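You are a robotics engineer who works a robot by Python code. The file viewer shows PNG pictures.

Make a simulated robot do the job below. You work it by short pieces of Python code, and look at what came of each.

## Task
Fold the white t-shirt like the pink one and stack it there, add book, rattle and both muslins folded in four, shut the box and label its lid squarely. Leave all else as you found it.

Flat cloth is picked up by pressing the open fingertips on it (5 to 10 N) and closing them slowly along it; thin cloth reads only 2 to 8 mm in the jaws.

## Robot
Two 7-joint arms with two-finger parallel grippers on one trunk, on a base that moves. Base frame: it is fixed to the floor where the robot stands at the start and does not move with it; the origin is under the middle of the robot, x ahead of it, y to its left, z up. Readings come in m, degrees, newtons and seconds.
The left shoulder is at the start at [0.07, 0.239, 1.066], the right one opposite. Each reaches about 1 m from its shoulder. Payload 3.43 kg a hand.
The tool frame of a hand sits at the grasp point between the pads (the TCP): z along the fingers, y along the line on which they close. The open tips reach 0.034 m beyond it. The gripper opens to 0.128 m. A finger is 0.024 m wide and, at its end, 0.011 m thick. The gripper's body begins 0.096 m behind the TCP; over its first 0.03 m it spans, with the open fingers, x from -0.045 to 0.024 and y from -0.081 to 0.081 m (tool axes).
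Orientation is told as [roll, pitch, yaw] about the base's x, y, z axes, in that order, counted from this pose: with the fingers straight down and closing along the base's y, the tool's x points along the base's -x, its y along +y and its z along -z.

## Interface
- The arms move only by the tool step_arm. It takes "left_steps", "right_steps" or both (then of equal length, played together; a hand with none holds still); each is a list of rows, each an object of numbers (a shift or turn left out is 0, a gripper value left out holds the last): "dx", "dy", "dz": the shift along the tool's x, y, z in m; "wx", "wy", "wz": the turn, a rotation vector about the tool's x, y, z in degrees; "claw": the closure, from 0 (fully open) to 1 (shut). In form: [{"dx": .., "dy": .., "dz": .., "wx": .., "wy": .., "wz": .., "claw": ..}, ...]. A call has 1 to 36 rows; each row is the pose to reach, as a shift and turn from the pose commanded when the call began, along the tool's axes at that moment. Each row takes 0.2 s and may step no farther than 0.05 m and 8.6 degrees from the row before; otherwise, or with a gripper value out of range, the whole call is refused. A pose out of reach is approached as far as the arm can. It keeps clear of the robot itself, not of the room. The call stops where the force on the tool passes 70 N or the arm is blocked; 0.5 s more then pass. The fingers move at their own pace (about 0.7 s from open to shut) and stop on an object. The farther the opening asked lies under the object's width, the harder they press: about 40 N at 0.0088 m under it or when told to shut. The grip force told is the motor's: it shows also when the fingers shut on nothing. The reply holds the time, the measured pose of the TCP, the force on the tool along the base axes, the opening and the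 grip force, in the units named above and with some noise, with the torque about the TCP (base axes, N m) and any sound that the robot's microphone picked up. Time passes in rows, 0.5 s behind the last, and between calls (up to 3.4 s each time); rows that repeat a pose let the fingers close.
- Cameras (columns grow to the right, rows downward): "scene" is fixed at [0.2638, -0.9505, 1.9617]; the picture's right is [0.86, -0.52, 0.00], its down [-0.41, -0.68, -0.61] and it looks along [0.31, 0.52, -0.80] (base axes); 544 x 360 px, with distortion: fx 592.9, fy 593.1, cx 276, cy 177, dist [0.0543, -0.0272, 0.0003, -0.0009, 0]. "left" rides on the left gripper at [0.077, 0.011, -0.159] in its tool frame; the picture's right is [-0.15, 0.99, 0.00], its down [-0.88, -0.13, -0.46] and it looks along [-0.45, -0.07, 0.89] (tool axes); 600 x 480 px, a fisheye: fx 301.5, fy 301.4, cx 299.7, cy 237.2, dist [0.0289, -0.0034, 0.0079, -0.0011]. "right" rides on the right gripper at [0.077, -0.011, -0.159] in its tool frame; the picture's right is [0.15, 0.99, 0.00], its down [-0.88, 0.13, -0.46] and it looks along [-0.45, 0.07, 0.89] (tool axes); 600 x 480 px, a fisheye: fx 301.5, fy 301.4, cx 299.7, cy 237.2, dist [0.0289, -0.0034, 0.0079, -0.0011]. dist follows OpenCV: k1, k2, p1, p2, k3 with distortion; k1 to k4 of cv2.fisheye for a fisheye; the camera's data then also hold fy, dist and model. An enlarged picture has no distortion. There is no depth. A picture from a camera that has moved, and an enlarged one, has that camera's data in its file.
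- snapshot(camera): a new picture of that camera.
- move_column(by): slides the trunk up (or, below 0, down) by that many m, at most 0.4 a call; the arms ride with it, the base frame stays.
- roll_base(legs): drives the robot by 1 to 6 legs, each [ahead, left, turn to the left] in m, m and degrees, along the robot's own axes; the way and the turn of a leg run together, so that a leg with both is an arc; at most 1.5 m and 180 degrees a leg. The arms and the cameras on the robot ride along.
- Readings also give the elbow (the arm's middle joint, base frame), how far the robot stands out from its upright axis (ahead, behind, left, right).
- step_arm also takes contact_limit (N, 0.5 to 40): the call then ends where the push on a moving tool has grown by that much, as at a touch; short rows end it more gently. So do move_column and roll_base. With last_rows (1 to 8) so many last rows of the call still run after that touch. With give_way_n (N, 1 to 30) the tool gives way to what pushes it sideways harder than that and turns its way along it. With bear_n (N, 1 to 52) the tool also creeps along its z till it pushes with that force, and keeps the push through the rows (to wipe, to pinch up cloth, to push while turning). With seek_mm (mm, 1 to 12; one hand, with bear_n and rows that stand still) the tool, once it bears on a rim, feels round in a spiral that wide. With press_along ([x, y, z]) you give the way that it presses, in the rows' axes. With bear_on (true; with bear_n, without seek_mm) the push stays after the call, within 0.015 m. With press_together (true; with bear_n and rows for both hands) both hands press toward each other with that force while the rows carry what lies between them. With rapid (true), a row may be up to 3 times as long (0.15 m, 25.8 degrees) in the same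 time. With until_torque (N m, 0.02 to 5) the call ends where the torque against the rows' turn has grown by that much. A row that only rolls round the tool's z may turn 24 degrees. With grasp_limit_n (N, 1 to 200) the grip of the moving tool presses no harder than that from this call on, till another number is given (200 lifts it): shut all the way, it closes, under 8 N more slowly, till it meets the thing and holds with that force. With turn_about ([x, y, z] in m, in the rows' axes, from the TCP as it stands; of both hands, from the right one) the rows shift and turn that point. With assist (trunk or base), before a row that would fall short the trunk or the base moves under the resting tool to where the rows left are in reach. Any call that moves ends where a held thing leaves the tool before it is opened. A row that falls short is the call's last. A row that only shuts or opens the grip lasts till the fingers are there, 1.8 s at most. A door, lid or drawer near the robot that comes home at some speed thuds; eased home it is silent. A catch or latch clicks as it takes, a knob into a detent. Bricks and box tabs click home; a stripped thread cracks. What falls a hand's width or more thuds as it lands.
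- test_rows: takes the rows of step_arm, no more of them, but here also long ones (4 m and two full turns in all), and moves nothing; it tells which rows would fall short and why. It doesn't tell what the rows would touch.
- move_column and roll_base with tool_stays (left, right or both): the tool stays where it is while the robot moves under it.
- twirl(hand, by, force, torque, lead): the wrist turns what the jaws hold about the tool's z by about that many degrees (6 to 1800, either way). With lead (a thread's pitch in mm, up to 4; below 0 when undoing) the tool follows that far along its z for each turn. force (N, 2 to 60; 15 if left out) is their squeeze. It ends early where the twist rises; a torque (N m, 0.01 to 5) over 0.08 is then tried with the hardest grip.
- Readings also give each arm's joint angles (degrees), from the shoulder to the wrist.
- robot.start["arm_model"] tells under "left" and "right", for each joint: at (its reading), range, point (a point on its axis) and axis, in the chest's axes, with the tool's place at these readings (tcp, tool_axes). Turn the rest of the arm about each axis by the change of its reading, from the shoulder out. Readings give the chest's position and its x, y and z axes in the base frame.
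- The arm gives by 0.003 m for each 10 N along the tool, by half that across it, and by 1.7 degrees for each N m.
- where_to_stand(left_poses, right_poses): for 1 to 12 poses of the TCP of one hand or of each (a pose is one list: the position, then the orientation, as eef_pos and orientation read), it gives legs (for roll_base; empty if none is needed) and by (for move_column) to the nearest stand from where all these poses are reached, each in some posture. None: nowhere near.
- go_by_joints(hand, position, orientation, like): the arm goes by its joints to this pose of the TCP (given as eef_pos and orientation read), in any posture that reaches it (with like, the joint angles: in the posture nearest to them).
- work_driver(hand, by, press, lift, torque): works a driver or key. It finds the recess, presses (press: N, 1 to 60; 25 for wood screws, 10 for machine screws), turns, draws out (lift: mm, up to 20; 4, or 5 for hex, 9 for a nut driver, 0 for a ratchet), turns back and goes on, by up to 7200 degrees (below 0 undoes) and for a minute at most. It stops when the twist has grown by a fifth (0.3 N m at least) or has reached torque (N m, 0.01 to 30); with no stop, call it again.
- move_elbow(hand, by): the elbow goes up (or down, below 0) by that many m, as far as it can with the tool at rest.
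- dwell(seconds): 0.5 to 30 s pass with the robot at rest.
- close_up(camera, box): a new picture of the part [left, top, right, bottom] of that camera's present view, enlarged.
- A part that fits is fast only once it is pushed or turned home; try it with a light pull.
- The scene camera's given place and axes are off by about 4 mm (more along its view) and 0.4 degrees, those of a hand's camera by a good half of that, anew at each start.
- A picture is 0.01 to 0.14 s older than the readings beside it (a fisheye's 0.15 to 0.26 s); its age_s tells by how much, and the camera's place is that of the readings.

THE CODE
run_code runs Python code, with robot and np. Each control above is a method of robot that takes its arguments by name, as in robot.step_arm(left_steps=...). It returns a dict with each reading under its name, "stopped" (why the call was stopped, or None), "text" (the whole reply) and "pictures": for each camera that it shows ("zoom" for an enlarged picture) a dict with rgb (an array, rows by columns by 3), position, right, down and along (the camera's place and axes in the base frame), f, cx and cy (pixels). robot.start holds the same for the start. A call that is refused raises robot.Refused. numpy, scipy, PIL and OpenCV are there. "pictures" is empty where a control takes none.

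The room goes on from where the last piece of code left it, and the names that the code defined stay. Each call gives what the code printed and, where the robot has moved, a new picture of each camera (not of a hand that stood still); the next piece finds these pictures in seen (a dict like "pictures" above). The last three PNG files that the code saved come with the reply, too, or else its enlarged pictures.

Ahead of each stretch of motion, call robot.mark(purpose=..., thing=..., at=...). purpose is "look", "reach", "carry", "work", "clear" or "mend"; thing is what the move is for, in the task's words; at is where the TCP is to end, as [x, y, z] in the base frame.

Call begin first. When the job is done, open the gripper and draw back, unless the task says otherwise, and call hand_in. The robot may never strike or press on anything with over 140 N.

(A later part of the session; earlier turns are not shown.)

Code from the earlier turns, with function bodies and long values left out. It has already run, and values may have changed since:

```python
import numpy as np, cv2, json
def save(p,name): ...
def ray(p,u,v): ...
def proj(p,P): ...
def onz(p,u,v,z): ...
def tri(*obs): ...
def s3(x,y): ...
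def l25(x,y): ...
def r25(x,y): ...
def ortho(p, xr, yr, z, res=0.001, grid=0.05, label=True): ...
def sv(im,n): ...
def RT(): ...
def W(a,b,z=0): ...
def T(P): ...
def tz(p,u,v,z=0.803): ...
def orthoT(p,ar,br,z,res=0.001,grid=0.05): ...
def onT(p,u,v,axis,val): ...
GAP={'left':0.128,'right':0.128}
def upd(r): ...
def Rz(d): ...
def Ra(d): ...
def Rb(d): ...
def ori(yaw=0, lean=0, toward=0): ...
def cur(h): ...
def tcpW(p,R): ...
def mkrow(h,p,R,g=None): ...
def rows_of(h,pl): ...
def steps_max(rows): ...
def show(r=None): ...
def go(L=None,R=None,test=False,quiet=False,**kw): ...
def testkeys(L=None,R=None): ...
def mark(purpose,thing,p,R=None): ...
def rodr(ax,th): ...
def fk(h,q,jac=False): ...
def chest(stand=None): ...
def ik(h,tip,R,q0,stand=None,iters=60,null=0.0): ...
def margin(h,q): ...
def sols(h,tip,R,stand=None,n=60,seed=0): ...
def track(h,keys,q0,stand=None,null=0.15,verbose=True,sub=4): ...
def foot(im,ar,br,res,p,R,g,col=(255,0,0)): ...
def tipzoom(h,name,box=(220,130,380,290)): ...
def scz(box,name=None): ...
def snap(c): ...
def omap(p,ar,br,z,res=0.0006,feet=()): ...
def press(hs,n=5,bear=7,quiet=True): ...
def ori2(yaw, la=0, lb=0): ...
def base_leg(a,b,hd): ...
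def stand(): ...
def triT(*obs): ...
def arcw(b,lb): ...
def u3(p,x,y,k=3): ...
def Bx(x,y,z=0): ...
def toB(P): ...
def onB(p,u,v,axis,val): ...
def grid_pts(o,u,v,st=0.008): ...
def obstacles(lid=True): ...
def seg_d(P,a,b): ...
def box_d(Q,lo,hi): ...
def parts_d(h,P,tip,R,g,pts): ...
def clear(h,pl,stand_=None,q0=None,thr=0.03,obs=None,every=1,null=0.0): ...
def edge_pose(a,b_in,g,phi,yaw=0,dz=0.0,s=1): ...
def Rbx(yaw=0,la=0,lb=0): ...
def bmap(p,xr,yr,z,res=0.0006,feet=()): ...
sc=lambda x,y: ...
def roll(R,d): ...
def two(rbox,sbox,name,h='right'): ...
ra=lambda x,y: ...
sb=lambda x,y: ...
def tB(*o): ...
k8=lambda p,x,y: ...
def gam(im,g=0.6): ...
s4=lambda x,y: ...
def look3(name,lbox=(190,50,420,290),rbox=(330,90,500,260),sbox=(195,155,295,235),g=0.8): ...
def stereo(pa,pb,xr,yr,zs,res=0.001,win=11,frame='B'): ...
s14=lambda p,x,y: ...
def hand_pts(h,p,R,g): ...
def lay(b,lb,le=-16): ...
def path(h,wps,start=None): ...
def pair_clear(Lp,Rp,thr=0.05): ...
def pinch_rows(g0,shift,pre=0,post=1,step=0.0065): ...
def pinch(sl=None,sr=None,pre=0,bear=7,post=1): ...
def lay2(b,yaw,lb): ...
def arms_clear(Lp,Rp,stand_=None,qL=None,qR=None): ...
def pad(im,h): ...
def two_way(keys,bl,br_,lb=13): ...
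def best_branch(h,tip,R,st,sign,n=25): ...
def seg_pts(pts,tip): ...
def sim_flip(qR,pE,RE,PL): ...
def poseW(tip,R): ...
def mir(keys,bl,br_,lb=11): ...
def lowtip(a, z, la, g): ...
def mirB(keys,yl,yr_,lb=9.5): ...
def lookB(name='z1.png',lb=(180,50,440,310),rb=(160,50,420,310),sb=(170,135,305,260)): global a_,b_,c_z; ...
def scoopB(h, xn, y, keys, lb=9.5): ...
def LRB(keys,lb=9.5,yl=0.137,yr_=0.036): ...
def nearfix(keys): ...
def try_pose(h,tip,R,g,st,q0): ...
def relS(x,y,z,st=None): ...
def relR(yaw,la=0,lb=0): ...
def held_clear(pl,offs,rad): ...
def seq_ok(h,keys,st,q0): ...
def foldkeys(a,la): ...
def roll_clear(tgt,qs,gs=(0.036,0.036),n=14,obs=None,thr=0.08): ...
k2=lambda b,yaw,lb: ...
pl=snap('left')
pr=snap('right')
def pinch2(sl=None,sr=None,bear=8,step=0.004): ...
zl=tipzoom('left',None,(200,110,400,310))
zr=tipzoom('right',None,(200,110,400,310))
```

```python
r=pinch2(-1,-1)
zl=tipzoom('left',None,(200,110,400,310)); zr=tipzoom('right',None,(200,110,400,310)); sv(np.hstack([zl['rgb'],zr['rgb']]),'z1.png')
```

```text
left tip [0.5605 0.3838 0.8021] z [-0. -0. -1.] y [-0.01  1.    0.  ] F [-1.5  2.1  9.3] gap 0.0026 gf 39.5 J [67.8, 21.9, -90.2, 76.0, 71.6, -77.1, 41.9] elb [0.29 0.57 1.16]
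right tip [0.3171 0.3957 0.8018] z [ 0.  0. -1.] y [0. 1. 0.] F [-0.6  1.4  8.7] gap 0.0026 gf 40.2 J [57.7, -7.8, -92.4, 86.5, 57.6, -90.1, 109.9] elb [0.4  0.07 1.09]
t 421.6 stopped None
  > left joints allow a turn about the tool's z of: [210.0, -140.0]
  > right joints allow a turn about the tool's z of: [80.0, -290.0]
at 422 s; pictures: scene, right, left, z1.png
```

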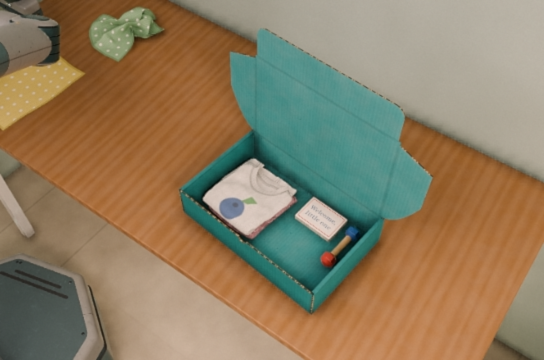

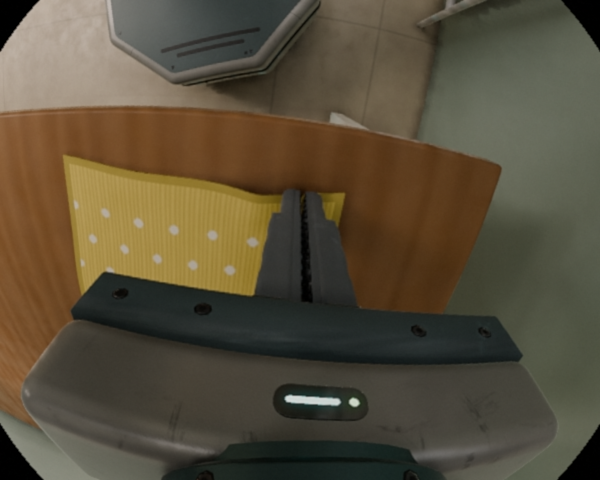

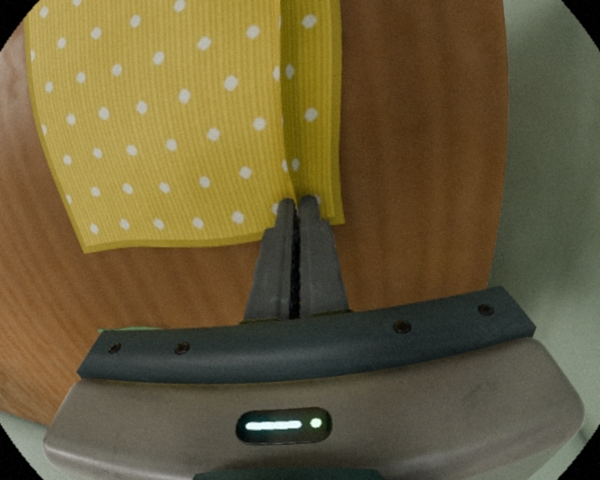

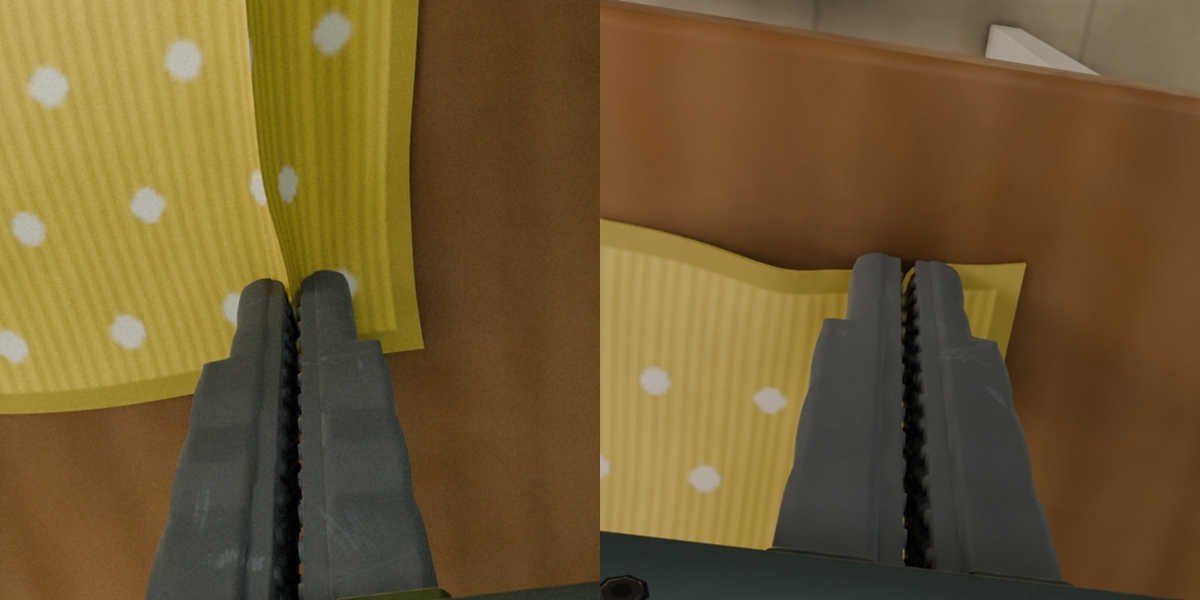

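```python
pl=snap('left'); pr=snap('right')
print(tz(pl,85,252,0.801),tz(pl,343,222,0.802),tz(pr,63,155,0.801),tz(pr,345,193,0.802))
GAP['left']=GAP['right']=0.0001
LF=[(4,(0.5595,0.365,0.835),ori2(0,0,-5),0.0),(4,(0.558,0.32,0.856),ori2(0,-2,-14),None),(4,(0.557,0.276,0.845),ori2(0,-3,-24),None),(3,(0.556,0.259,0.826),ori2(0,-4,-30),None)]
RF=[(4,(0.3165,0.376,0.835),ori2(0,-1,-5),0.0),(4,(0.316,0.331,0.857),ori2(0,-2,-14),None),(4,(0.315,0.285,0.846),ori2(0,-3,-24),None),(3,(0.3145,0.268,0.826),ori2(0,-4,-30),None)]
pL=path('left',LF); pR=path('right',RF); clear('left',pL,thr=0.05,every=3); clear('right',pR,every=3); arms_clear(pL,pR)
r=go(LF,RF)
pl=snap('left'); pr=snap('right')
sv(np.hstack([omap(pl,(0.42,0.64),(0.15,0.40),0.803,0.0004),omap(pr,(0.26,0.48),(0.15,0.40),0.803,0.0004)]),'o1.png')
zy=scz((0,30,100,135),'z1.png')
```

```text
[0.5712 0.1904 0.801 ] [0.5745 0.4131 0.802 ] [0.2933 0.2063 0.801 ] [0.2999 0.4243 0.802 ]
left ikerr 0.0 margin(deg,joint,row) (17, 6, 15) qend [  71.   -5. -104.   67.   59.  -98.   65.] elb [0.36 0.39 1.17] | {}
right ikerr 0.0 margin(deg,joint,row) (17, 2, 1) qend [ 48.  26. -92. 126.  32. -69. 115.] elb [ 0.41 -0.19  1.05] | {}
arm-arm (0.044, 'Lseg1', 'wrist', 1)
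left tip [0.5548 0.2563 0.8229] z [ 0.06  0.49 -0.87] y [-0.02  0.87  0.49] F [-1.   0.5  0.9] gap 0.0022 gf 40.3 J [70.6, -4.1, -103.1, 69.4, 58.6, -97.9, 65.1] elb [0.36 0.39 1.17]
right tip [0.3145 0.2659 0.823 ] z [ 0.05  0.49 -0.87] y [-0.03  0.87  0.49] F [ 0.7 -1.3  1.1] gap 0.0022 gf 40.0 J [48.5, 25.6, -92.3, 126.1, 32.2, -69.9, 114.8] elb [ 0.41 -0.19  1.05]
t 425.8 stopped None
  > left joints allow a turn about the tool's z of: [240.0, -130.0]
  > right joints allow a turn about the tool's z of: [120.0, -350.0]
at 426 s; pictures: scene, right, left, o1.png, z1.png
```

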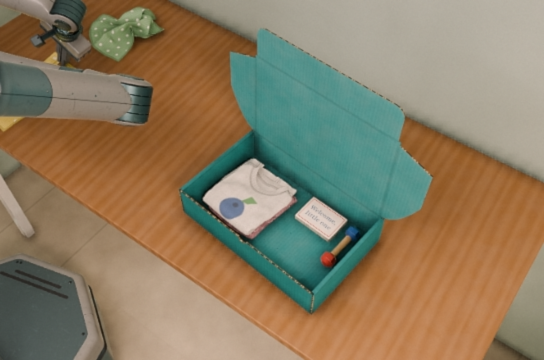

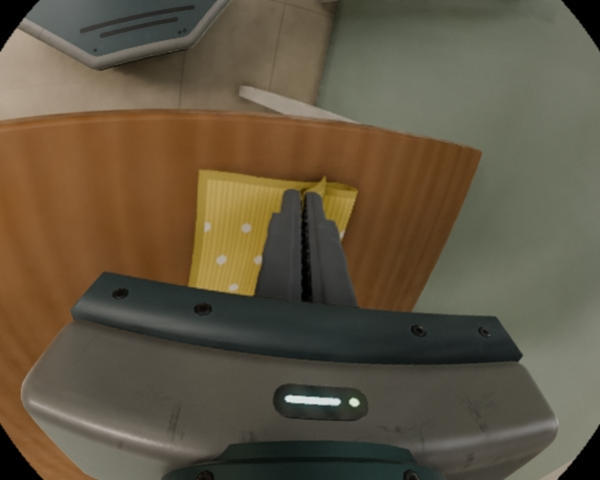

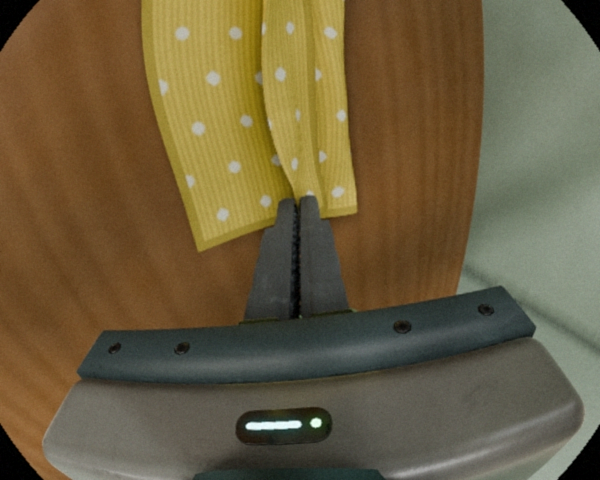

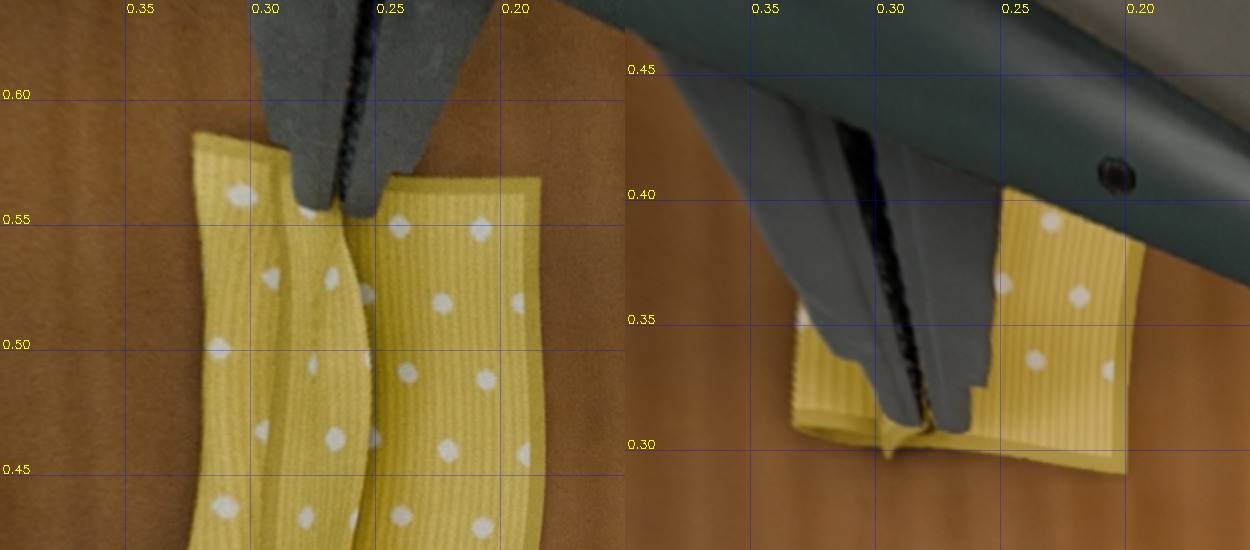

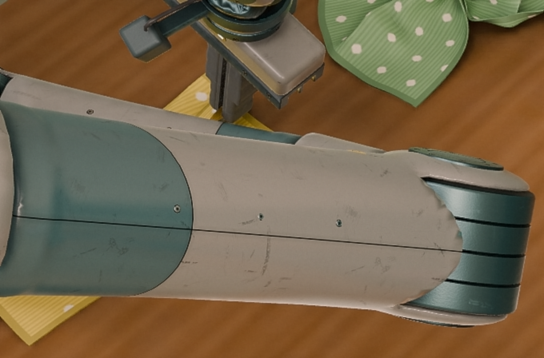

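```python
mark('clear','yellow muslin',(0.556,0.19,0.85))
LF=[(3,(0.556,0.248,0.832),ori2(0,-4,-28),0.022),(4,(0.556,0.212,0.828),ori2(0,-3,-14),0.03),(4,(0.553,0.18,0.85),ori2(0,-2,-6),0.03)]
RF=[(3,(0.3145,0.258,0.832),ori2(0,-4,-28),0.022),(4,(0.3145,0.222,0.828),ori2(0,-3,-14),0.03),(4,(0.316,0.19,0.85),ori2(6,-2,-6),0.03)]
r=go(LF,RF)
pl=snap('left'); pr=snap('right')
sv(np.hstack([omap(pl,(0.42,0.64),(0.15,0.40),0.803,0.0004),omap(pr,(0.26,0.48),(0.15,0.40),0.803,0.0004)]),'o1.png')
```

```text
left tip [0.5538 0.1804 0.8503] z [ 0.03  0.11 -0.99] y [-0.01  0.99  0.11] F [-1.1  0.2  0.4] gap 0.0303 gf 0.0 J [70.2, 1.1, -91.4, 76.6, 66.2, -88.3, 62.7] elb [0.36 0.43 1.17]
right tip [0.3148 0.1908 0.8497] z [ 0.03  0.11 -0.99] y [-0.1   0.99  0.1 ] F [-0.4 -0.6  0. ] gap 0.0303 gf 0.1 J [58.6, 20.9, -93.5, 128.4, 52.8, -92.6, 115.2] elb [ 0.45 -0.14  1.1 ]
t 428.6 stopped None
  > left joints allow a turn about the tool's z of: [230.0, -140.0]
  > right joints allow a turn about the tool's z of: [80.0, -330.0]
at 429 s; pictures: scene, right, left, o1.png
```

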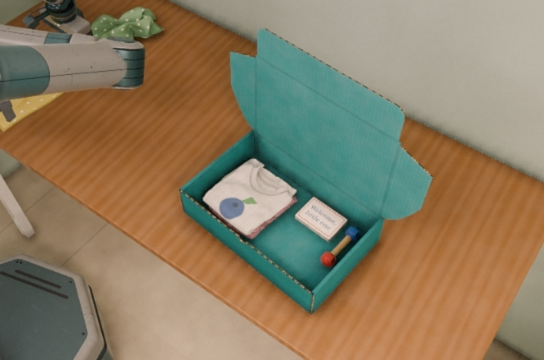

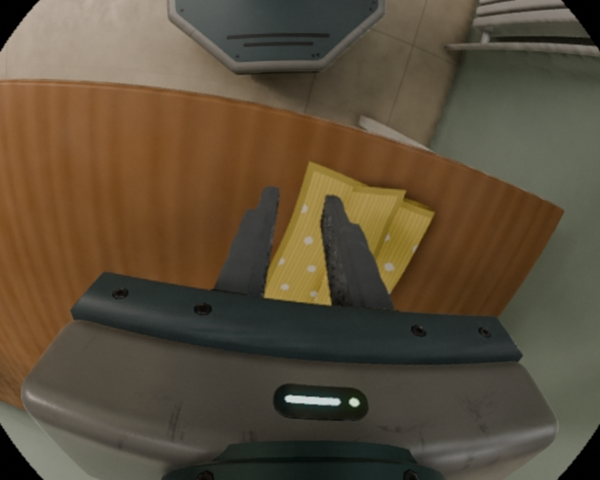

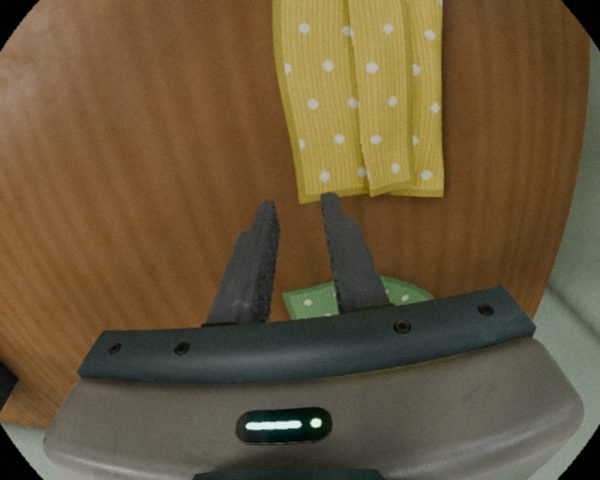

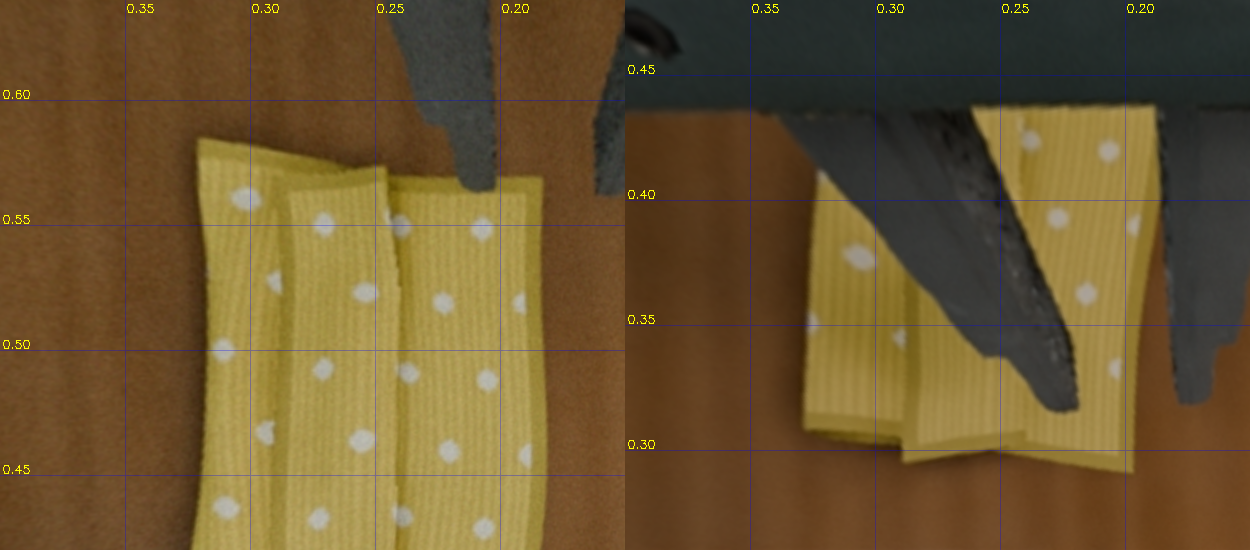

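```python
zl=robot.close_up(camera='left',box=[345,110,455,220])['pictures']['zoom']; zr=robot.close_up(camera='right',box=[335,150,445,260])['pictures']['zoom']
zs=scz((0,60,70,135))
sv(np.hstack([zl['rgb'],zr['rgb'],pad(zs['rgb'],600)]),'z1.png')
```

```text
at 429 s; pictures: z1.png
```

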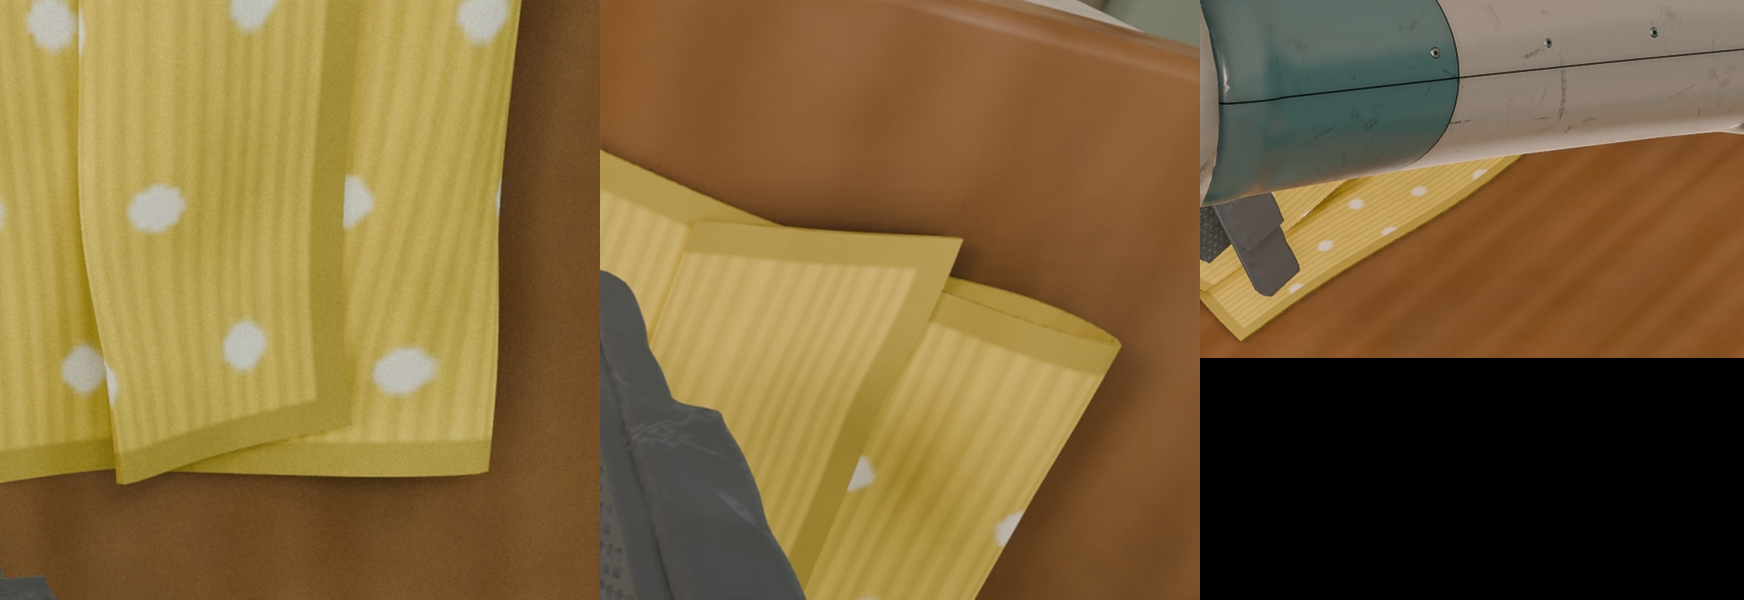

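```python
mark('mend','yellow muslin',(0.555,0.269,0.803))
r=go([(4,(0.555,0.255,0.838),ori2(0,0,0),0.046),(2,(0.555,0.269,0.822),ori2(0),0.046)],[(4,(0.316,0.254,0.838),ori2(0),0.046),(2,(0.316,0.2675,0.822),ori2(0),0.046)])
zl=robot.close_up(camera='left',box=[220,130,380,290])['pictures']['zoom']; zr=robot.close_up(camera='right',box=[220,130,380,290])['pictures']['zoom']
ft=[((0.555,0.269,0.8),ori2(0),0.046),((0.316,0.2675,0.8),ori2(0),0.046)]
sv(np.hstack([omap(zl,(0.51,0.61),(0.21,0.34),0.806,0.00016,ft),omap(zr,(0.27,0.37),(0.21,0.34),0.806,0.00016,ft)]),'o1.png')
```

```text
left tip [0.5541 0.2696 0.8215] z [ 0. -0. -1.] y [-0.01  1.   -0.  ] F [-1.1 -0.1  0.5] gap 0.0459 gf 0.0 J [67.8, 12.9, -89.5, 79.0, 69.2, -81.5, 53.0] elb [0.32 0.51 1.15]
right tip [0.3168 0.2673 0.8215] z [ 0.01 -0.   -1.  ] y [-0.  1. -0.] F [-1.  -0.5  0.8] gap 0.0462 gf 0.1 J [57.6, 8.1, -92.6, 110.7, 57.1, -95.0, 116.7] elb [ 0.44 -0.05  1.08]
t 431.1 stopped None
  > left joints allow a turn about the tool's z of: [220.0, -140.0]
  > right joints allow a turn about the tool's z of: [70.0, -310.0]
at 431 s; pictures: scene, right, left, o1.png
```

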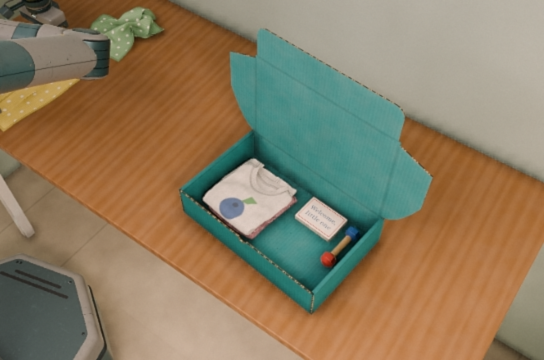

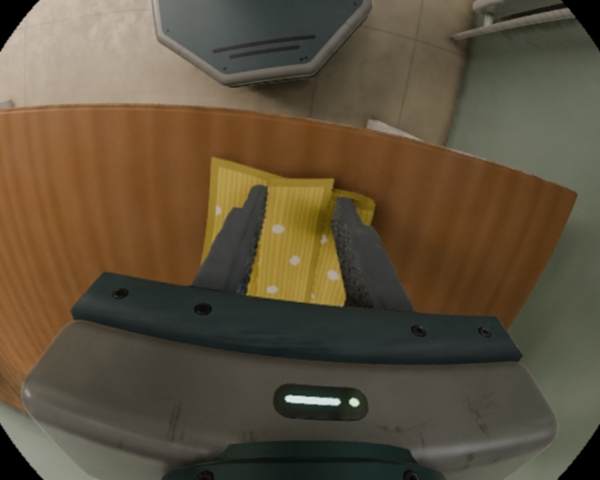

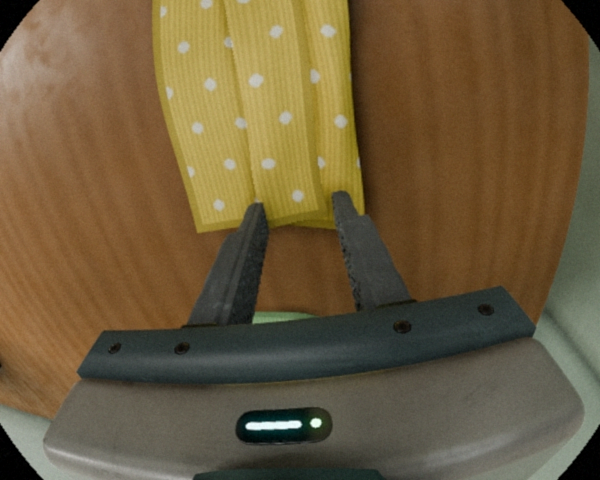

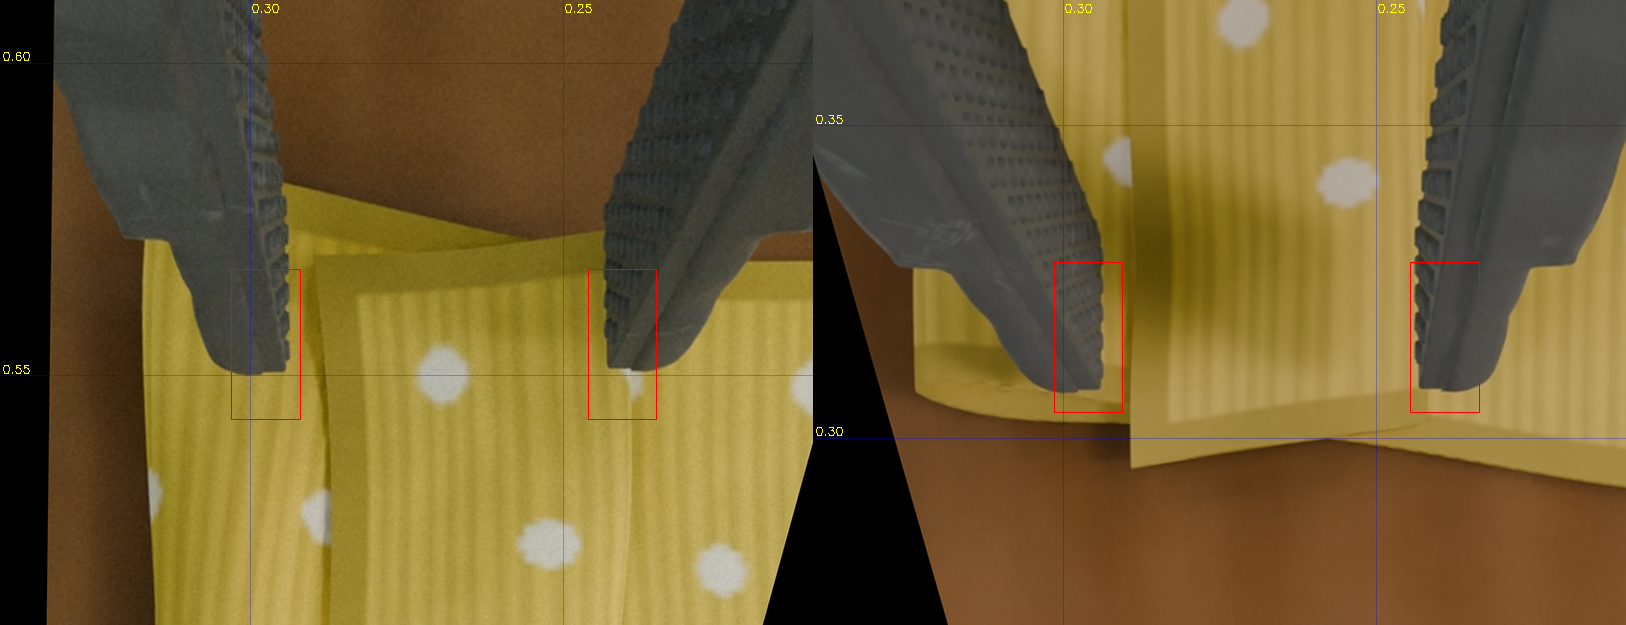

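```python
r=go([(3,(0.555,0.268,0.8055),ori2(0),0.049)],[(3,(0.314,0.2695,0.8055),ori2(0),0.049)],quiet=True)
r=press(['left','right'],n=3,bear=4,quiet=True)
rows=[{'dy':-0.0022,'claw':1-0.0445/0.128},{'dy':-0.0045,'claw':1-0.040/0.128},{'dy':-0.0045}]
r=upd(robot.step_arm(left_steps=rows,right_steps=rows,bear_n=4)); GAP['left']=GAP['right']=0.040; show(r)
zl=tipzoom('left',None,(230,130,380,280)); zr=tipzoom('right',None,(230,130,380,280)); sv(gam(np.hstack([zl['rgb'],zr['rgb']]),0.8),'z1.png')
```

```text
left tip [0.5551 0.2638 0.8038] z [-0. -0. -1.] y [ 0.  1. -0.] F [-0.3  0.9  3.7] gap 0.04 gf 0.5 J [66.4, 11.6, -89.8, 76.5, 68.2, -80.2, 51.7] elb [0.32 0.5  1.14]
right tip [0.3138 0.2654 0.8031] z [-0.  0. -1.] y [-0.  1.  0.] F [-0.1  0.7  4.8] gap 0.0396 gf 0.0 J [56.6, 8.6, -94.2, 109.6, 55.5, -92.6, 116.1] elb [ 0.43 -0.05  1.08]
t 434.1 stopped None
  > left joints allow a turn about the tool's z of: [220.0, -140.0]
  > right joints allow a turn about the tool's z of: [80.0, -310.0]
at 434 s; pictures: scene, right, left, z1.png
```

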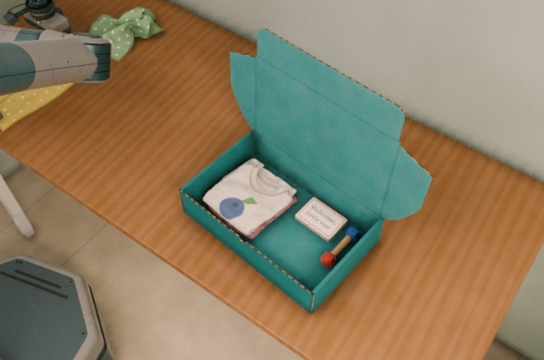

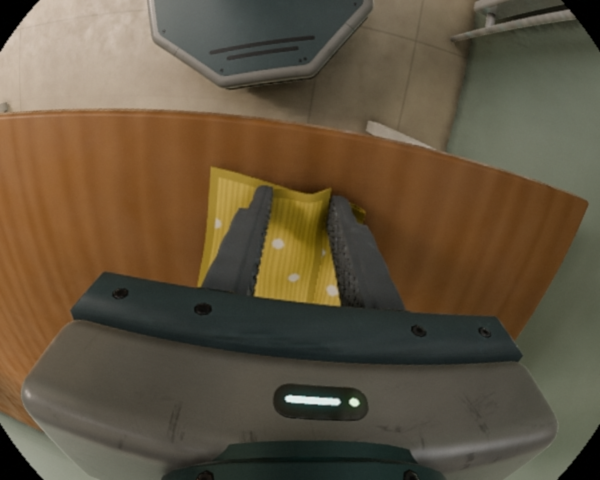

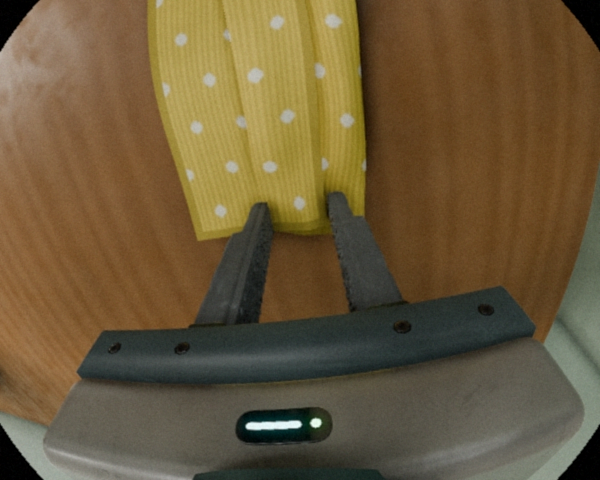

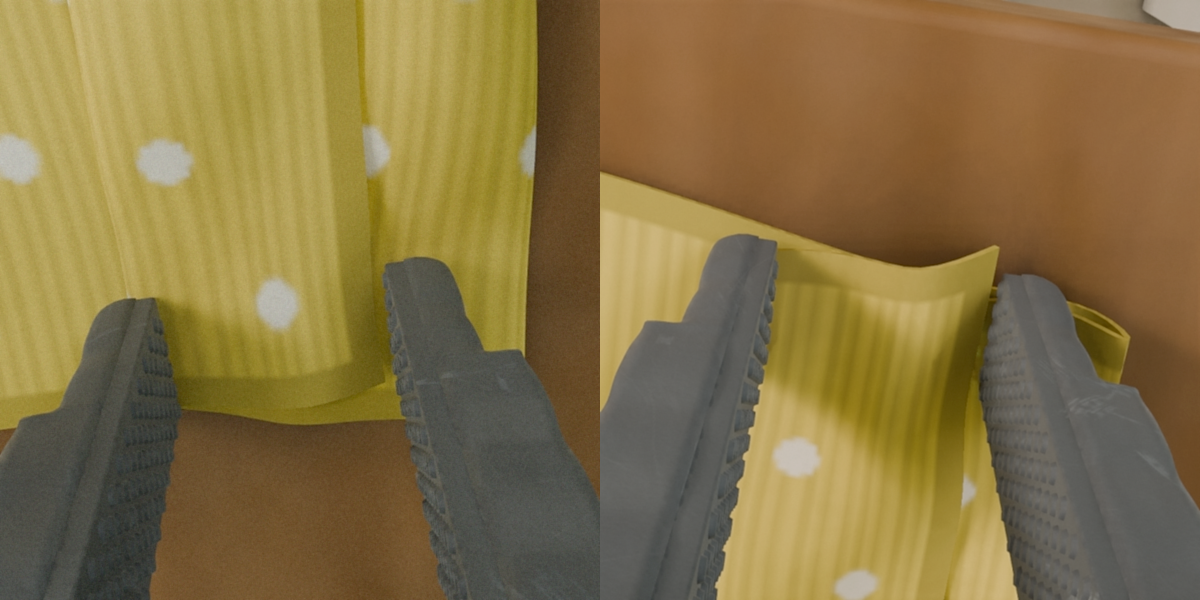

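```python
pL0=cur('left')[0]; pR0=cur('right')[0]
def rel2(keys):
    return [(n,pL0+[0,db,dz],None,g) for n,db,dz,g in keys],[(n,pR0+[0,db,dz],None,g) for n,db,dz,g in keys]
r=go(*rel2([(2,0,0.0022,0.040),(3,-0.005,0.0027,0.030)]))
zl=tipzoom('left',None,(230,130,380,280)); zr=tipzoom('right',None,(230,130,380,280)); sv(gam(np.hstack([zl['rgb'],zr['rgb']]),0.8),'z1.png')
```

```text
left tip [0.555  0.2587 0.8053] z [-0. -0. -1.] y [ 0.  1. -0.] F [-0.8 -0.   0.5] gap 0.0292 gf 0.0 J [66.5, 11.2, -89.7, 76.5, 68.3, -80.5, 52.1] elb [0.32 0.5  1.14]
right tip [0.3137 0.2598 0.8043] z [-0.  0. -1.] y [-0.  1.  0.] F [-0.1 -0.4  0.2] gap 0.03 gf 0.1 J [56.5, 9.3, -94.1, 110.6, 55.6, -92.8, 116.3] elb [ 0.44 -0.06  1.08]
t 435.4 stopped None
  > left joints allow a turn about the tool's z of: [220.0, -140.0]
  > right joints allow a turn about the tool's z of: [80.0, -310.0]
at 435 s; pictures: scene, right, left, z1.png
```

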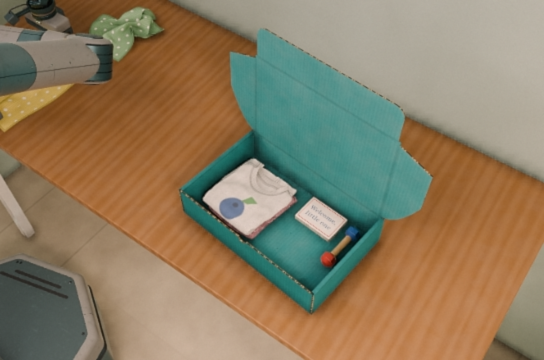

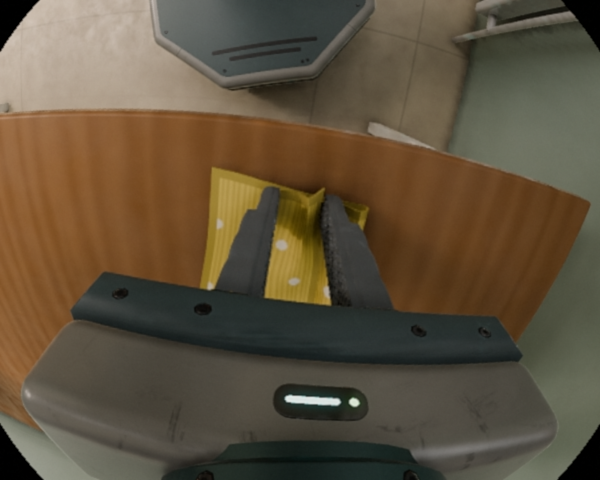

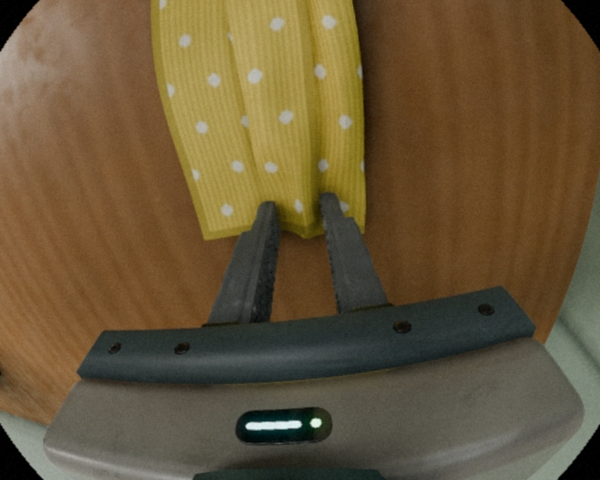

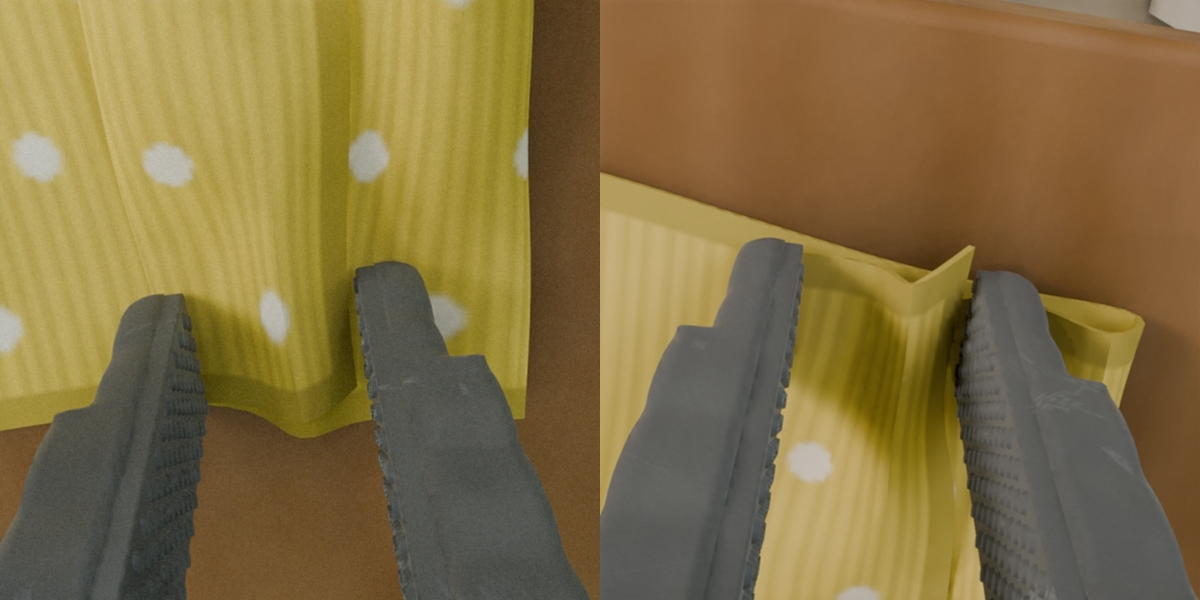

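```python
pL0=cur('left')[0]; pR0=cur('right')[0]; GAP['left']=GAP['right']=0.030
r=go(*rel2([(2,-0.009,0.007,0.036),(2,-0.026,0.013,0.05),(2,-0.0475,0.015,0.055),(2,-0.0705,0.012,0.055),(2,-0.092,0.010,0.055),(3,-0.10,0.045,0.055)]))
pl=snap('left'); pr=snap('right')
sv(np.hstack([omap(pl,(0.42,0.64),(0.13,0.38),0.803,0.0004),omap(pr,(0.26,0.48),(0.13,0.38),0.803,0.0004)]),'o1.png')
```

```text
left tip [0.5553 0.1589 0.8497] z [ 0.  0. -1.] y [0. 1. 0.] F [-0.7 -0.6  0.7] gap 0.0555 gf 0.1 J [68.8, 1.0, -88.5, 74.5, 68.9, -85.4, 59.0] elb [0.35 0.43 1.16]
right tip [0.3138 0.1602 0.8495] z [-0.01  0.   -1.  ] y [-0.  1.  0.] F [-0.3 -0.9 -0.1] gap 0.0551 gf 0.1 J [58.6, 21.9, -92.6, 127.9, 58.1, -96.2, 119.4] elb [ 0.45 -0.15  1.1 ]
t 439.3 stopped None
  > left joints allow a turn about the tool's z of: [230.0, -140.0]
  > right joints allow a turn about the tool's z of: [60.0, -330.0]
at 439 s; pictures: scene, right, left, o1.png
```

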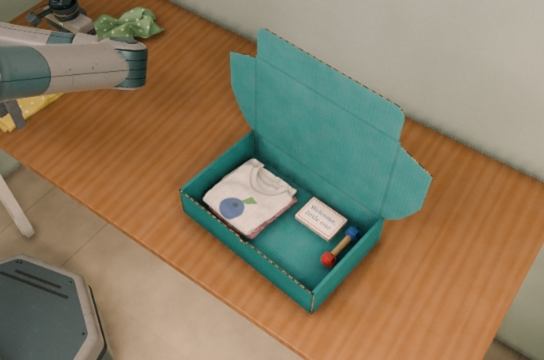

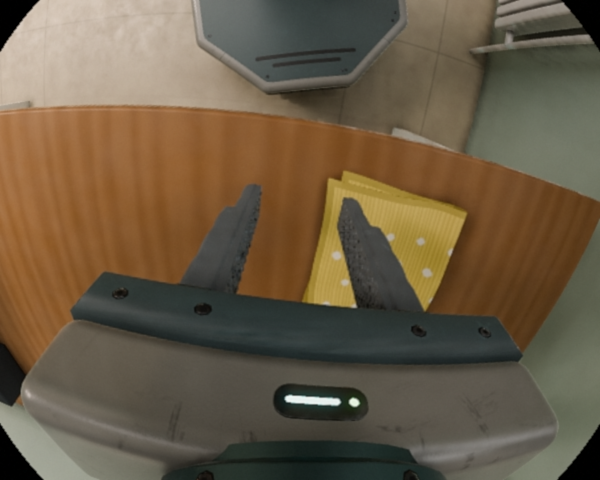

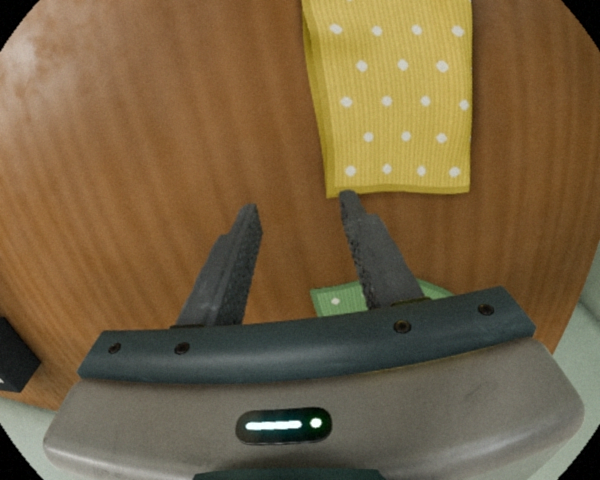

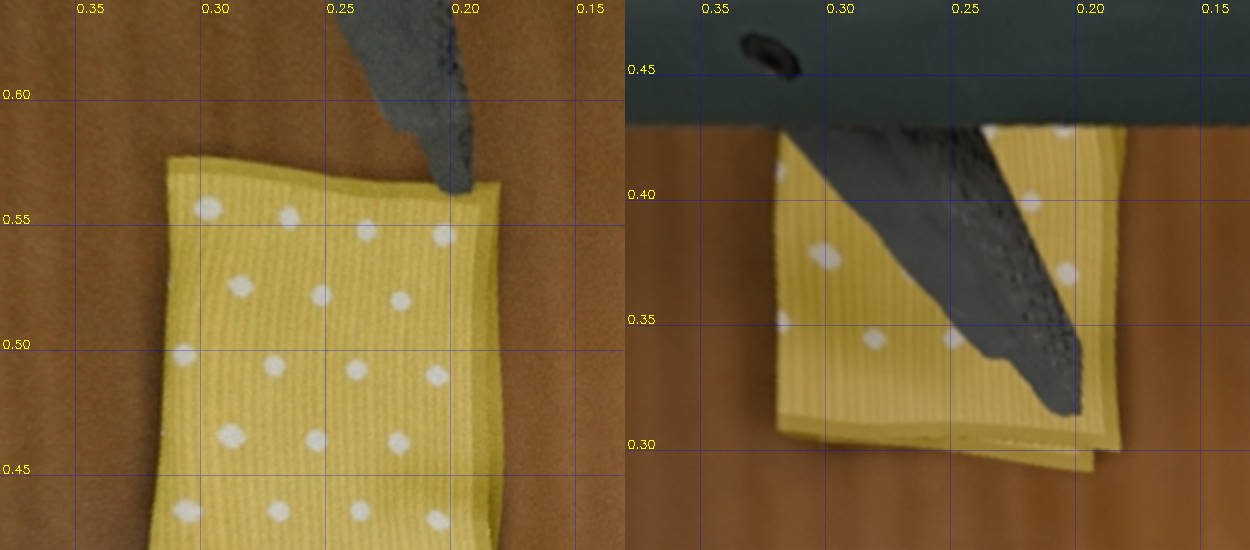

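```python
LA=[(6,(0.52,0.275,0.865),ori2(-42,0,7),0.07),(6,(0.445,0.305,0.845),ori2(-86,0,11),0.07),(2,(0.441,0.301,0.828),ori2(-90,0,11),0.07)]
RA=[(6,(0.35,0.16,0.862),ori2(42,0,-7),0.07),(6,(0.428,0.192,0.845),ori2(86,0,-11),0.07),(2,(0.433,0.200,0.828),ori2(90,0,-11),0.07)]
pL=path('left',LA); pR=path('right',RA); clear('left',pL,thr=0.06,every=2); clear('right',pR,every=2); arms_clear(pL,pR); go(LA,RA,test=True)
```

```text
left ikerr 0.0001 margin(deg,joint,row) (27, 2, 1) qend [ 68.  30. -95. 104.  73. -70. -30.] elb [0.26 0.63 1.17] | {}
right ikerr 0.0 margin(deg,joint,row) (15, 4, 3) qend [  73.   26. -105.  112.   63.  -65.   16.] elb [ 0.49 -0.17  1.19] | {}
arm-arm (0.022, 'Lhand', 'block', 14)
{'left_steps': (14, (np.float64(0.0252), np.float64(7.36))), 'right_steps': (14, (np.float64(0.0177), np.float64(7.36)))}
every row is in reach
at 439 s; pictures: scene
```

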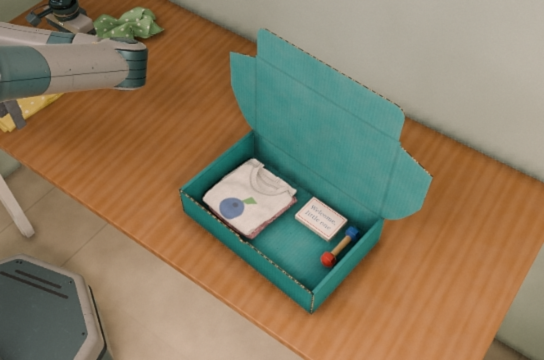

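```python
mark('reach','yellow muslin',(0.441,0.299,0.804),ori2(-90,0,11))
r=go(LA,RA)
pl=snap('left'); pr=snap('right')
ft=[((0.441,0.299,0.8),ori2(90),0.07),((0.433,0.202,0.8),ori2(90),0.07)]
sv(np.hstack([omap(pl,(0.27,0.61),(0.14,0.36),0.804,0.0004,ft),omap(pr,(0.27,0.61),(0.14,0.36),0.804,0.0004,ft)]),'o1.png')
```

```text
left tip [0.4409 0.3006 0.8276] z [-0.   -0.19 -0.98] y [ 1.  0. -0.] F [-0.5  0.1  0.6] gap 0.0703 gf 0.0 J [67.8, 30.8, -94.6, 104.5, 72.7, -69.9, -29.5] elb [0.25 0.63 1.17]
right tip [0.4328 0.1997 0.828 ] z [ 0.    0.19 -0.98] y [-1.  0. -0.] F [-0.3 -0.6  0.7] gap 0.0703 gf 0.0 J [72.7, 26.6, -104.9, 112.9, 62.4, -65.4, 17.5] elb [ 0.49 -0.17  1.19]
t 443.4 stopped None
  > left joints allow a turn about the tool's z of: [140.0, -230.0]
  > right joints allow a turn about the tool's z of: [200.0, -210.0]
at 443 s; pictures: scene, right, left, o1.png
```

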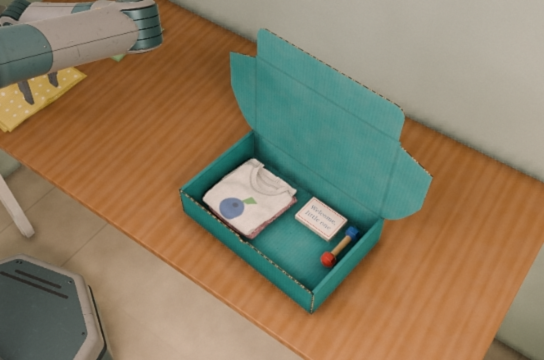

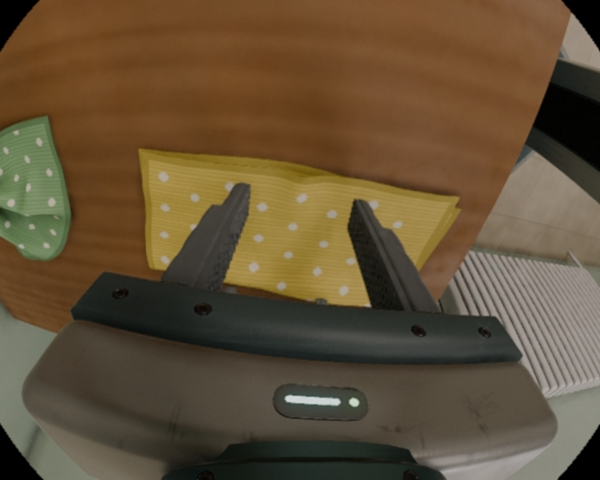

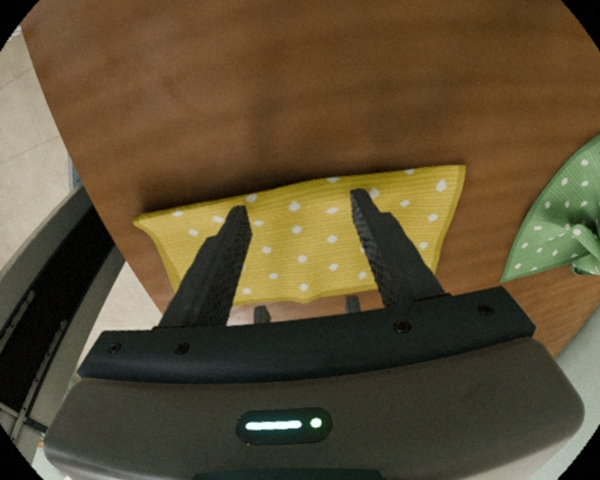

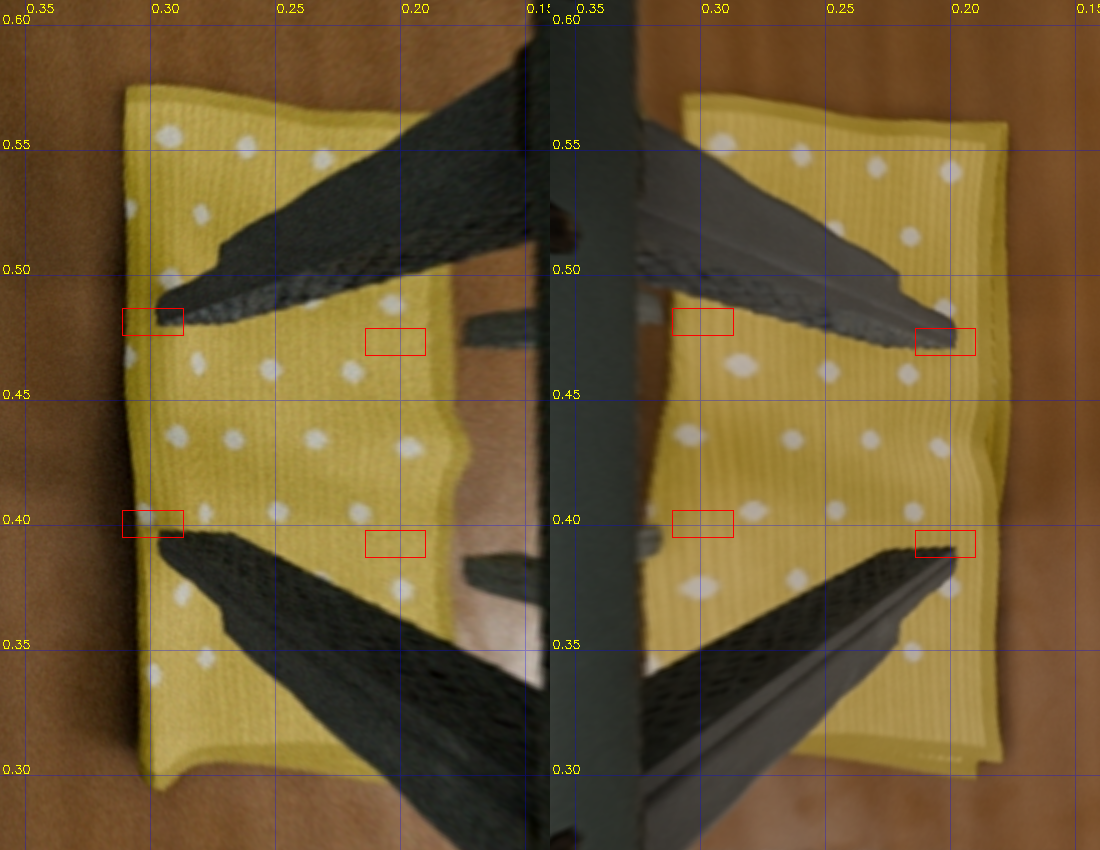

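```python
r=go([(3,(0.438,0.296,0.809),ori2(-90,0,11),None)],[(3,(0.433,0.1995,0.809),ori2(90,0,-11),None)],quiet=True)
r=press(['left','right'],bear=8,quiet=False)
mark('work','yellow muslin',(0.435,0.296,0.95),ori2(-90,0,11))
r=pinch2(0,0,step=0.005)
zl=tipzoom('left',None,(180,100,420,340)); zr=tipzoom('right',None,(180,100,420,340)); sv(gam(np.hstack([zl['rgb'],zr['rgb']]),0.8),'z1.png')
```

```text
left tip [0.438  0.2954 0.8043] z [-0.   -0.19 -0.98] y [ 1.   -0.01 -0.  ] F [-1.4  1.1  7.3] gap 0.0707 gf 0.2 J [65.9, 29.6, -95.5, 102.6, 70.7, -68.7, -30.1] elb [0.25 0.62 1.15]
right tip [0.4336 0.2007 0.8047] z [ 0.    0.18 -0.98] y [-1.  0. -0.] F [ 0.1 -3.5 10. ] gap 0.0699 gf 0.1 J [70.8, 25.4, -105.6, 109.8, 61.4, -64.6, 16.3] elb [ 0.48 -0.17  1.18]
t 445.7 stopped None
  > left joints allow a turn about the tool's z of: [150.0, -240.0]
  > right joints allow a turn about the tool's z of: [210.0, -210.0]
left tip [0.4378 0.2937 0.8054] z [-0.   -0.19 -0.98] y [ 1.   -0.01  0.  ] F [-2.2 -1.1  8.2] gap 0.0033 gf 39.6 J [65.9, 29.5, -95.4, 102.8, 70.5, -68.8, -30.1] elb [0.25 0.62 1.15]
right tip [0.4332 0.2023 0.8048] z [ 0.    0.19 -0.98] y [-1.   -0.01 -0.  ] F [-0.1  0.4  8. ] gap 0.0048 gf 5.6 J [70.5, 25.8, -105.4, 110.0, 61.0, -64.0, 15.8] elb [ 0.48 -0.17  1.17]
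t 455.5 stopped None
  > left joints allow a turn about the tool's z of: [150.0, -240.0]
  > right joints allow a turn about the tool's z of: [210.0, -210.0]
at 456 s; pictures: scene, right, left, z1.png
```

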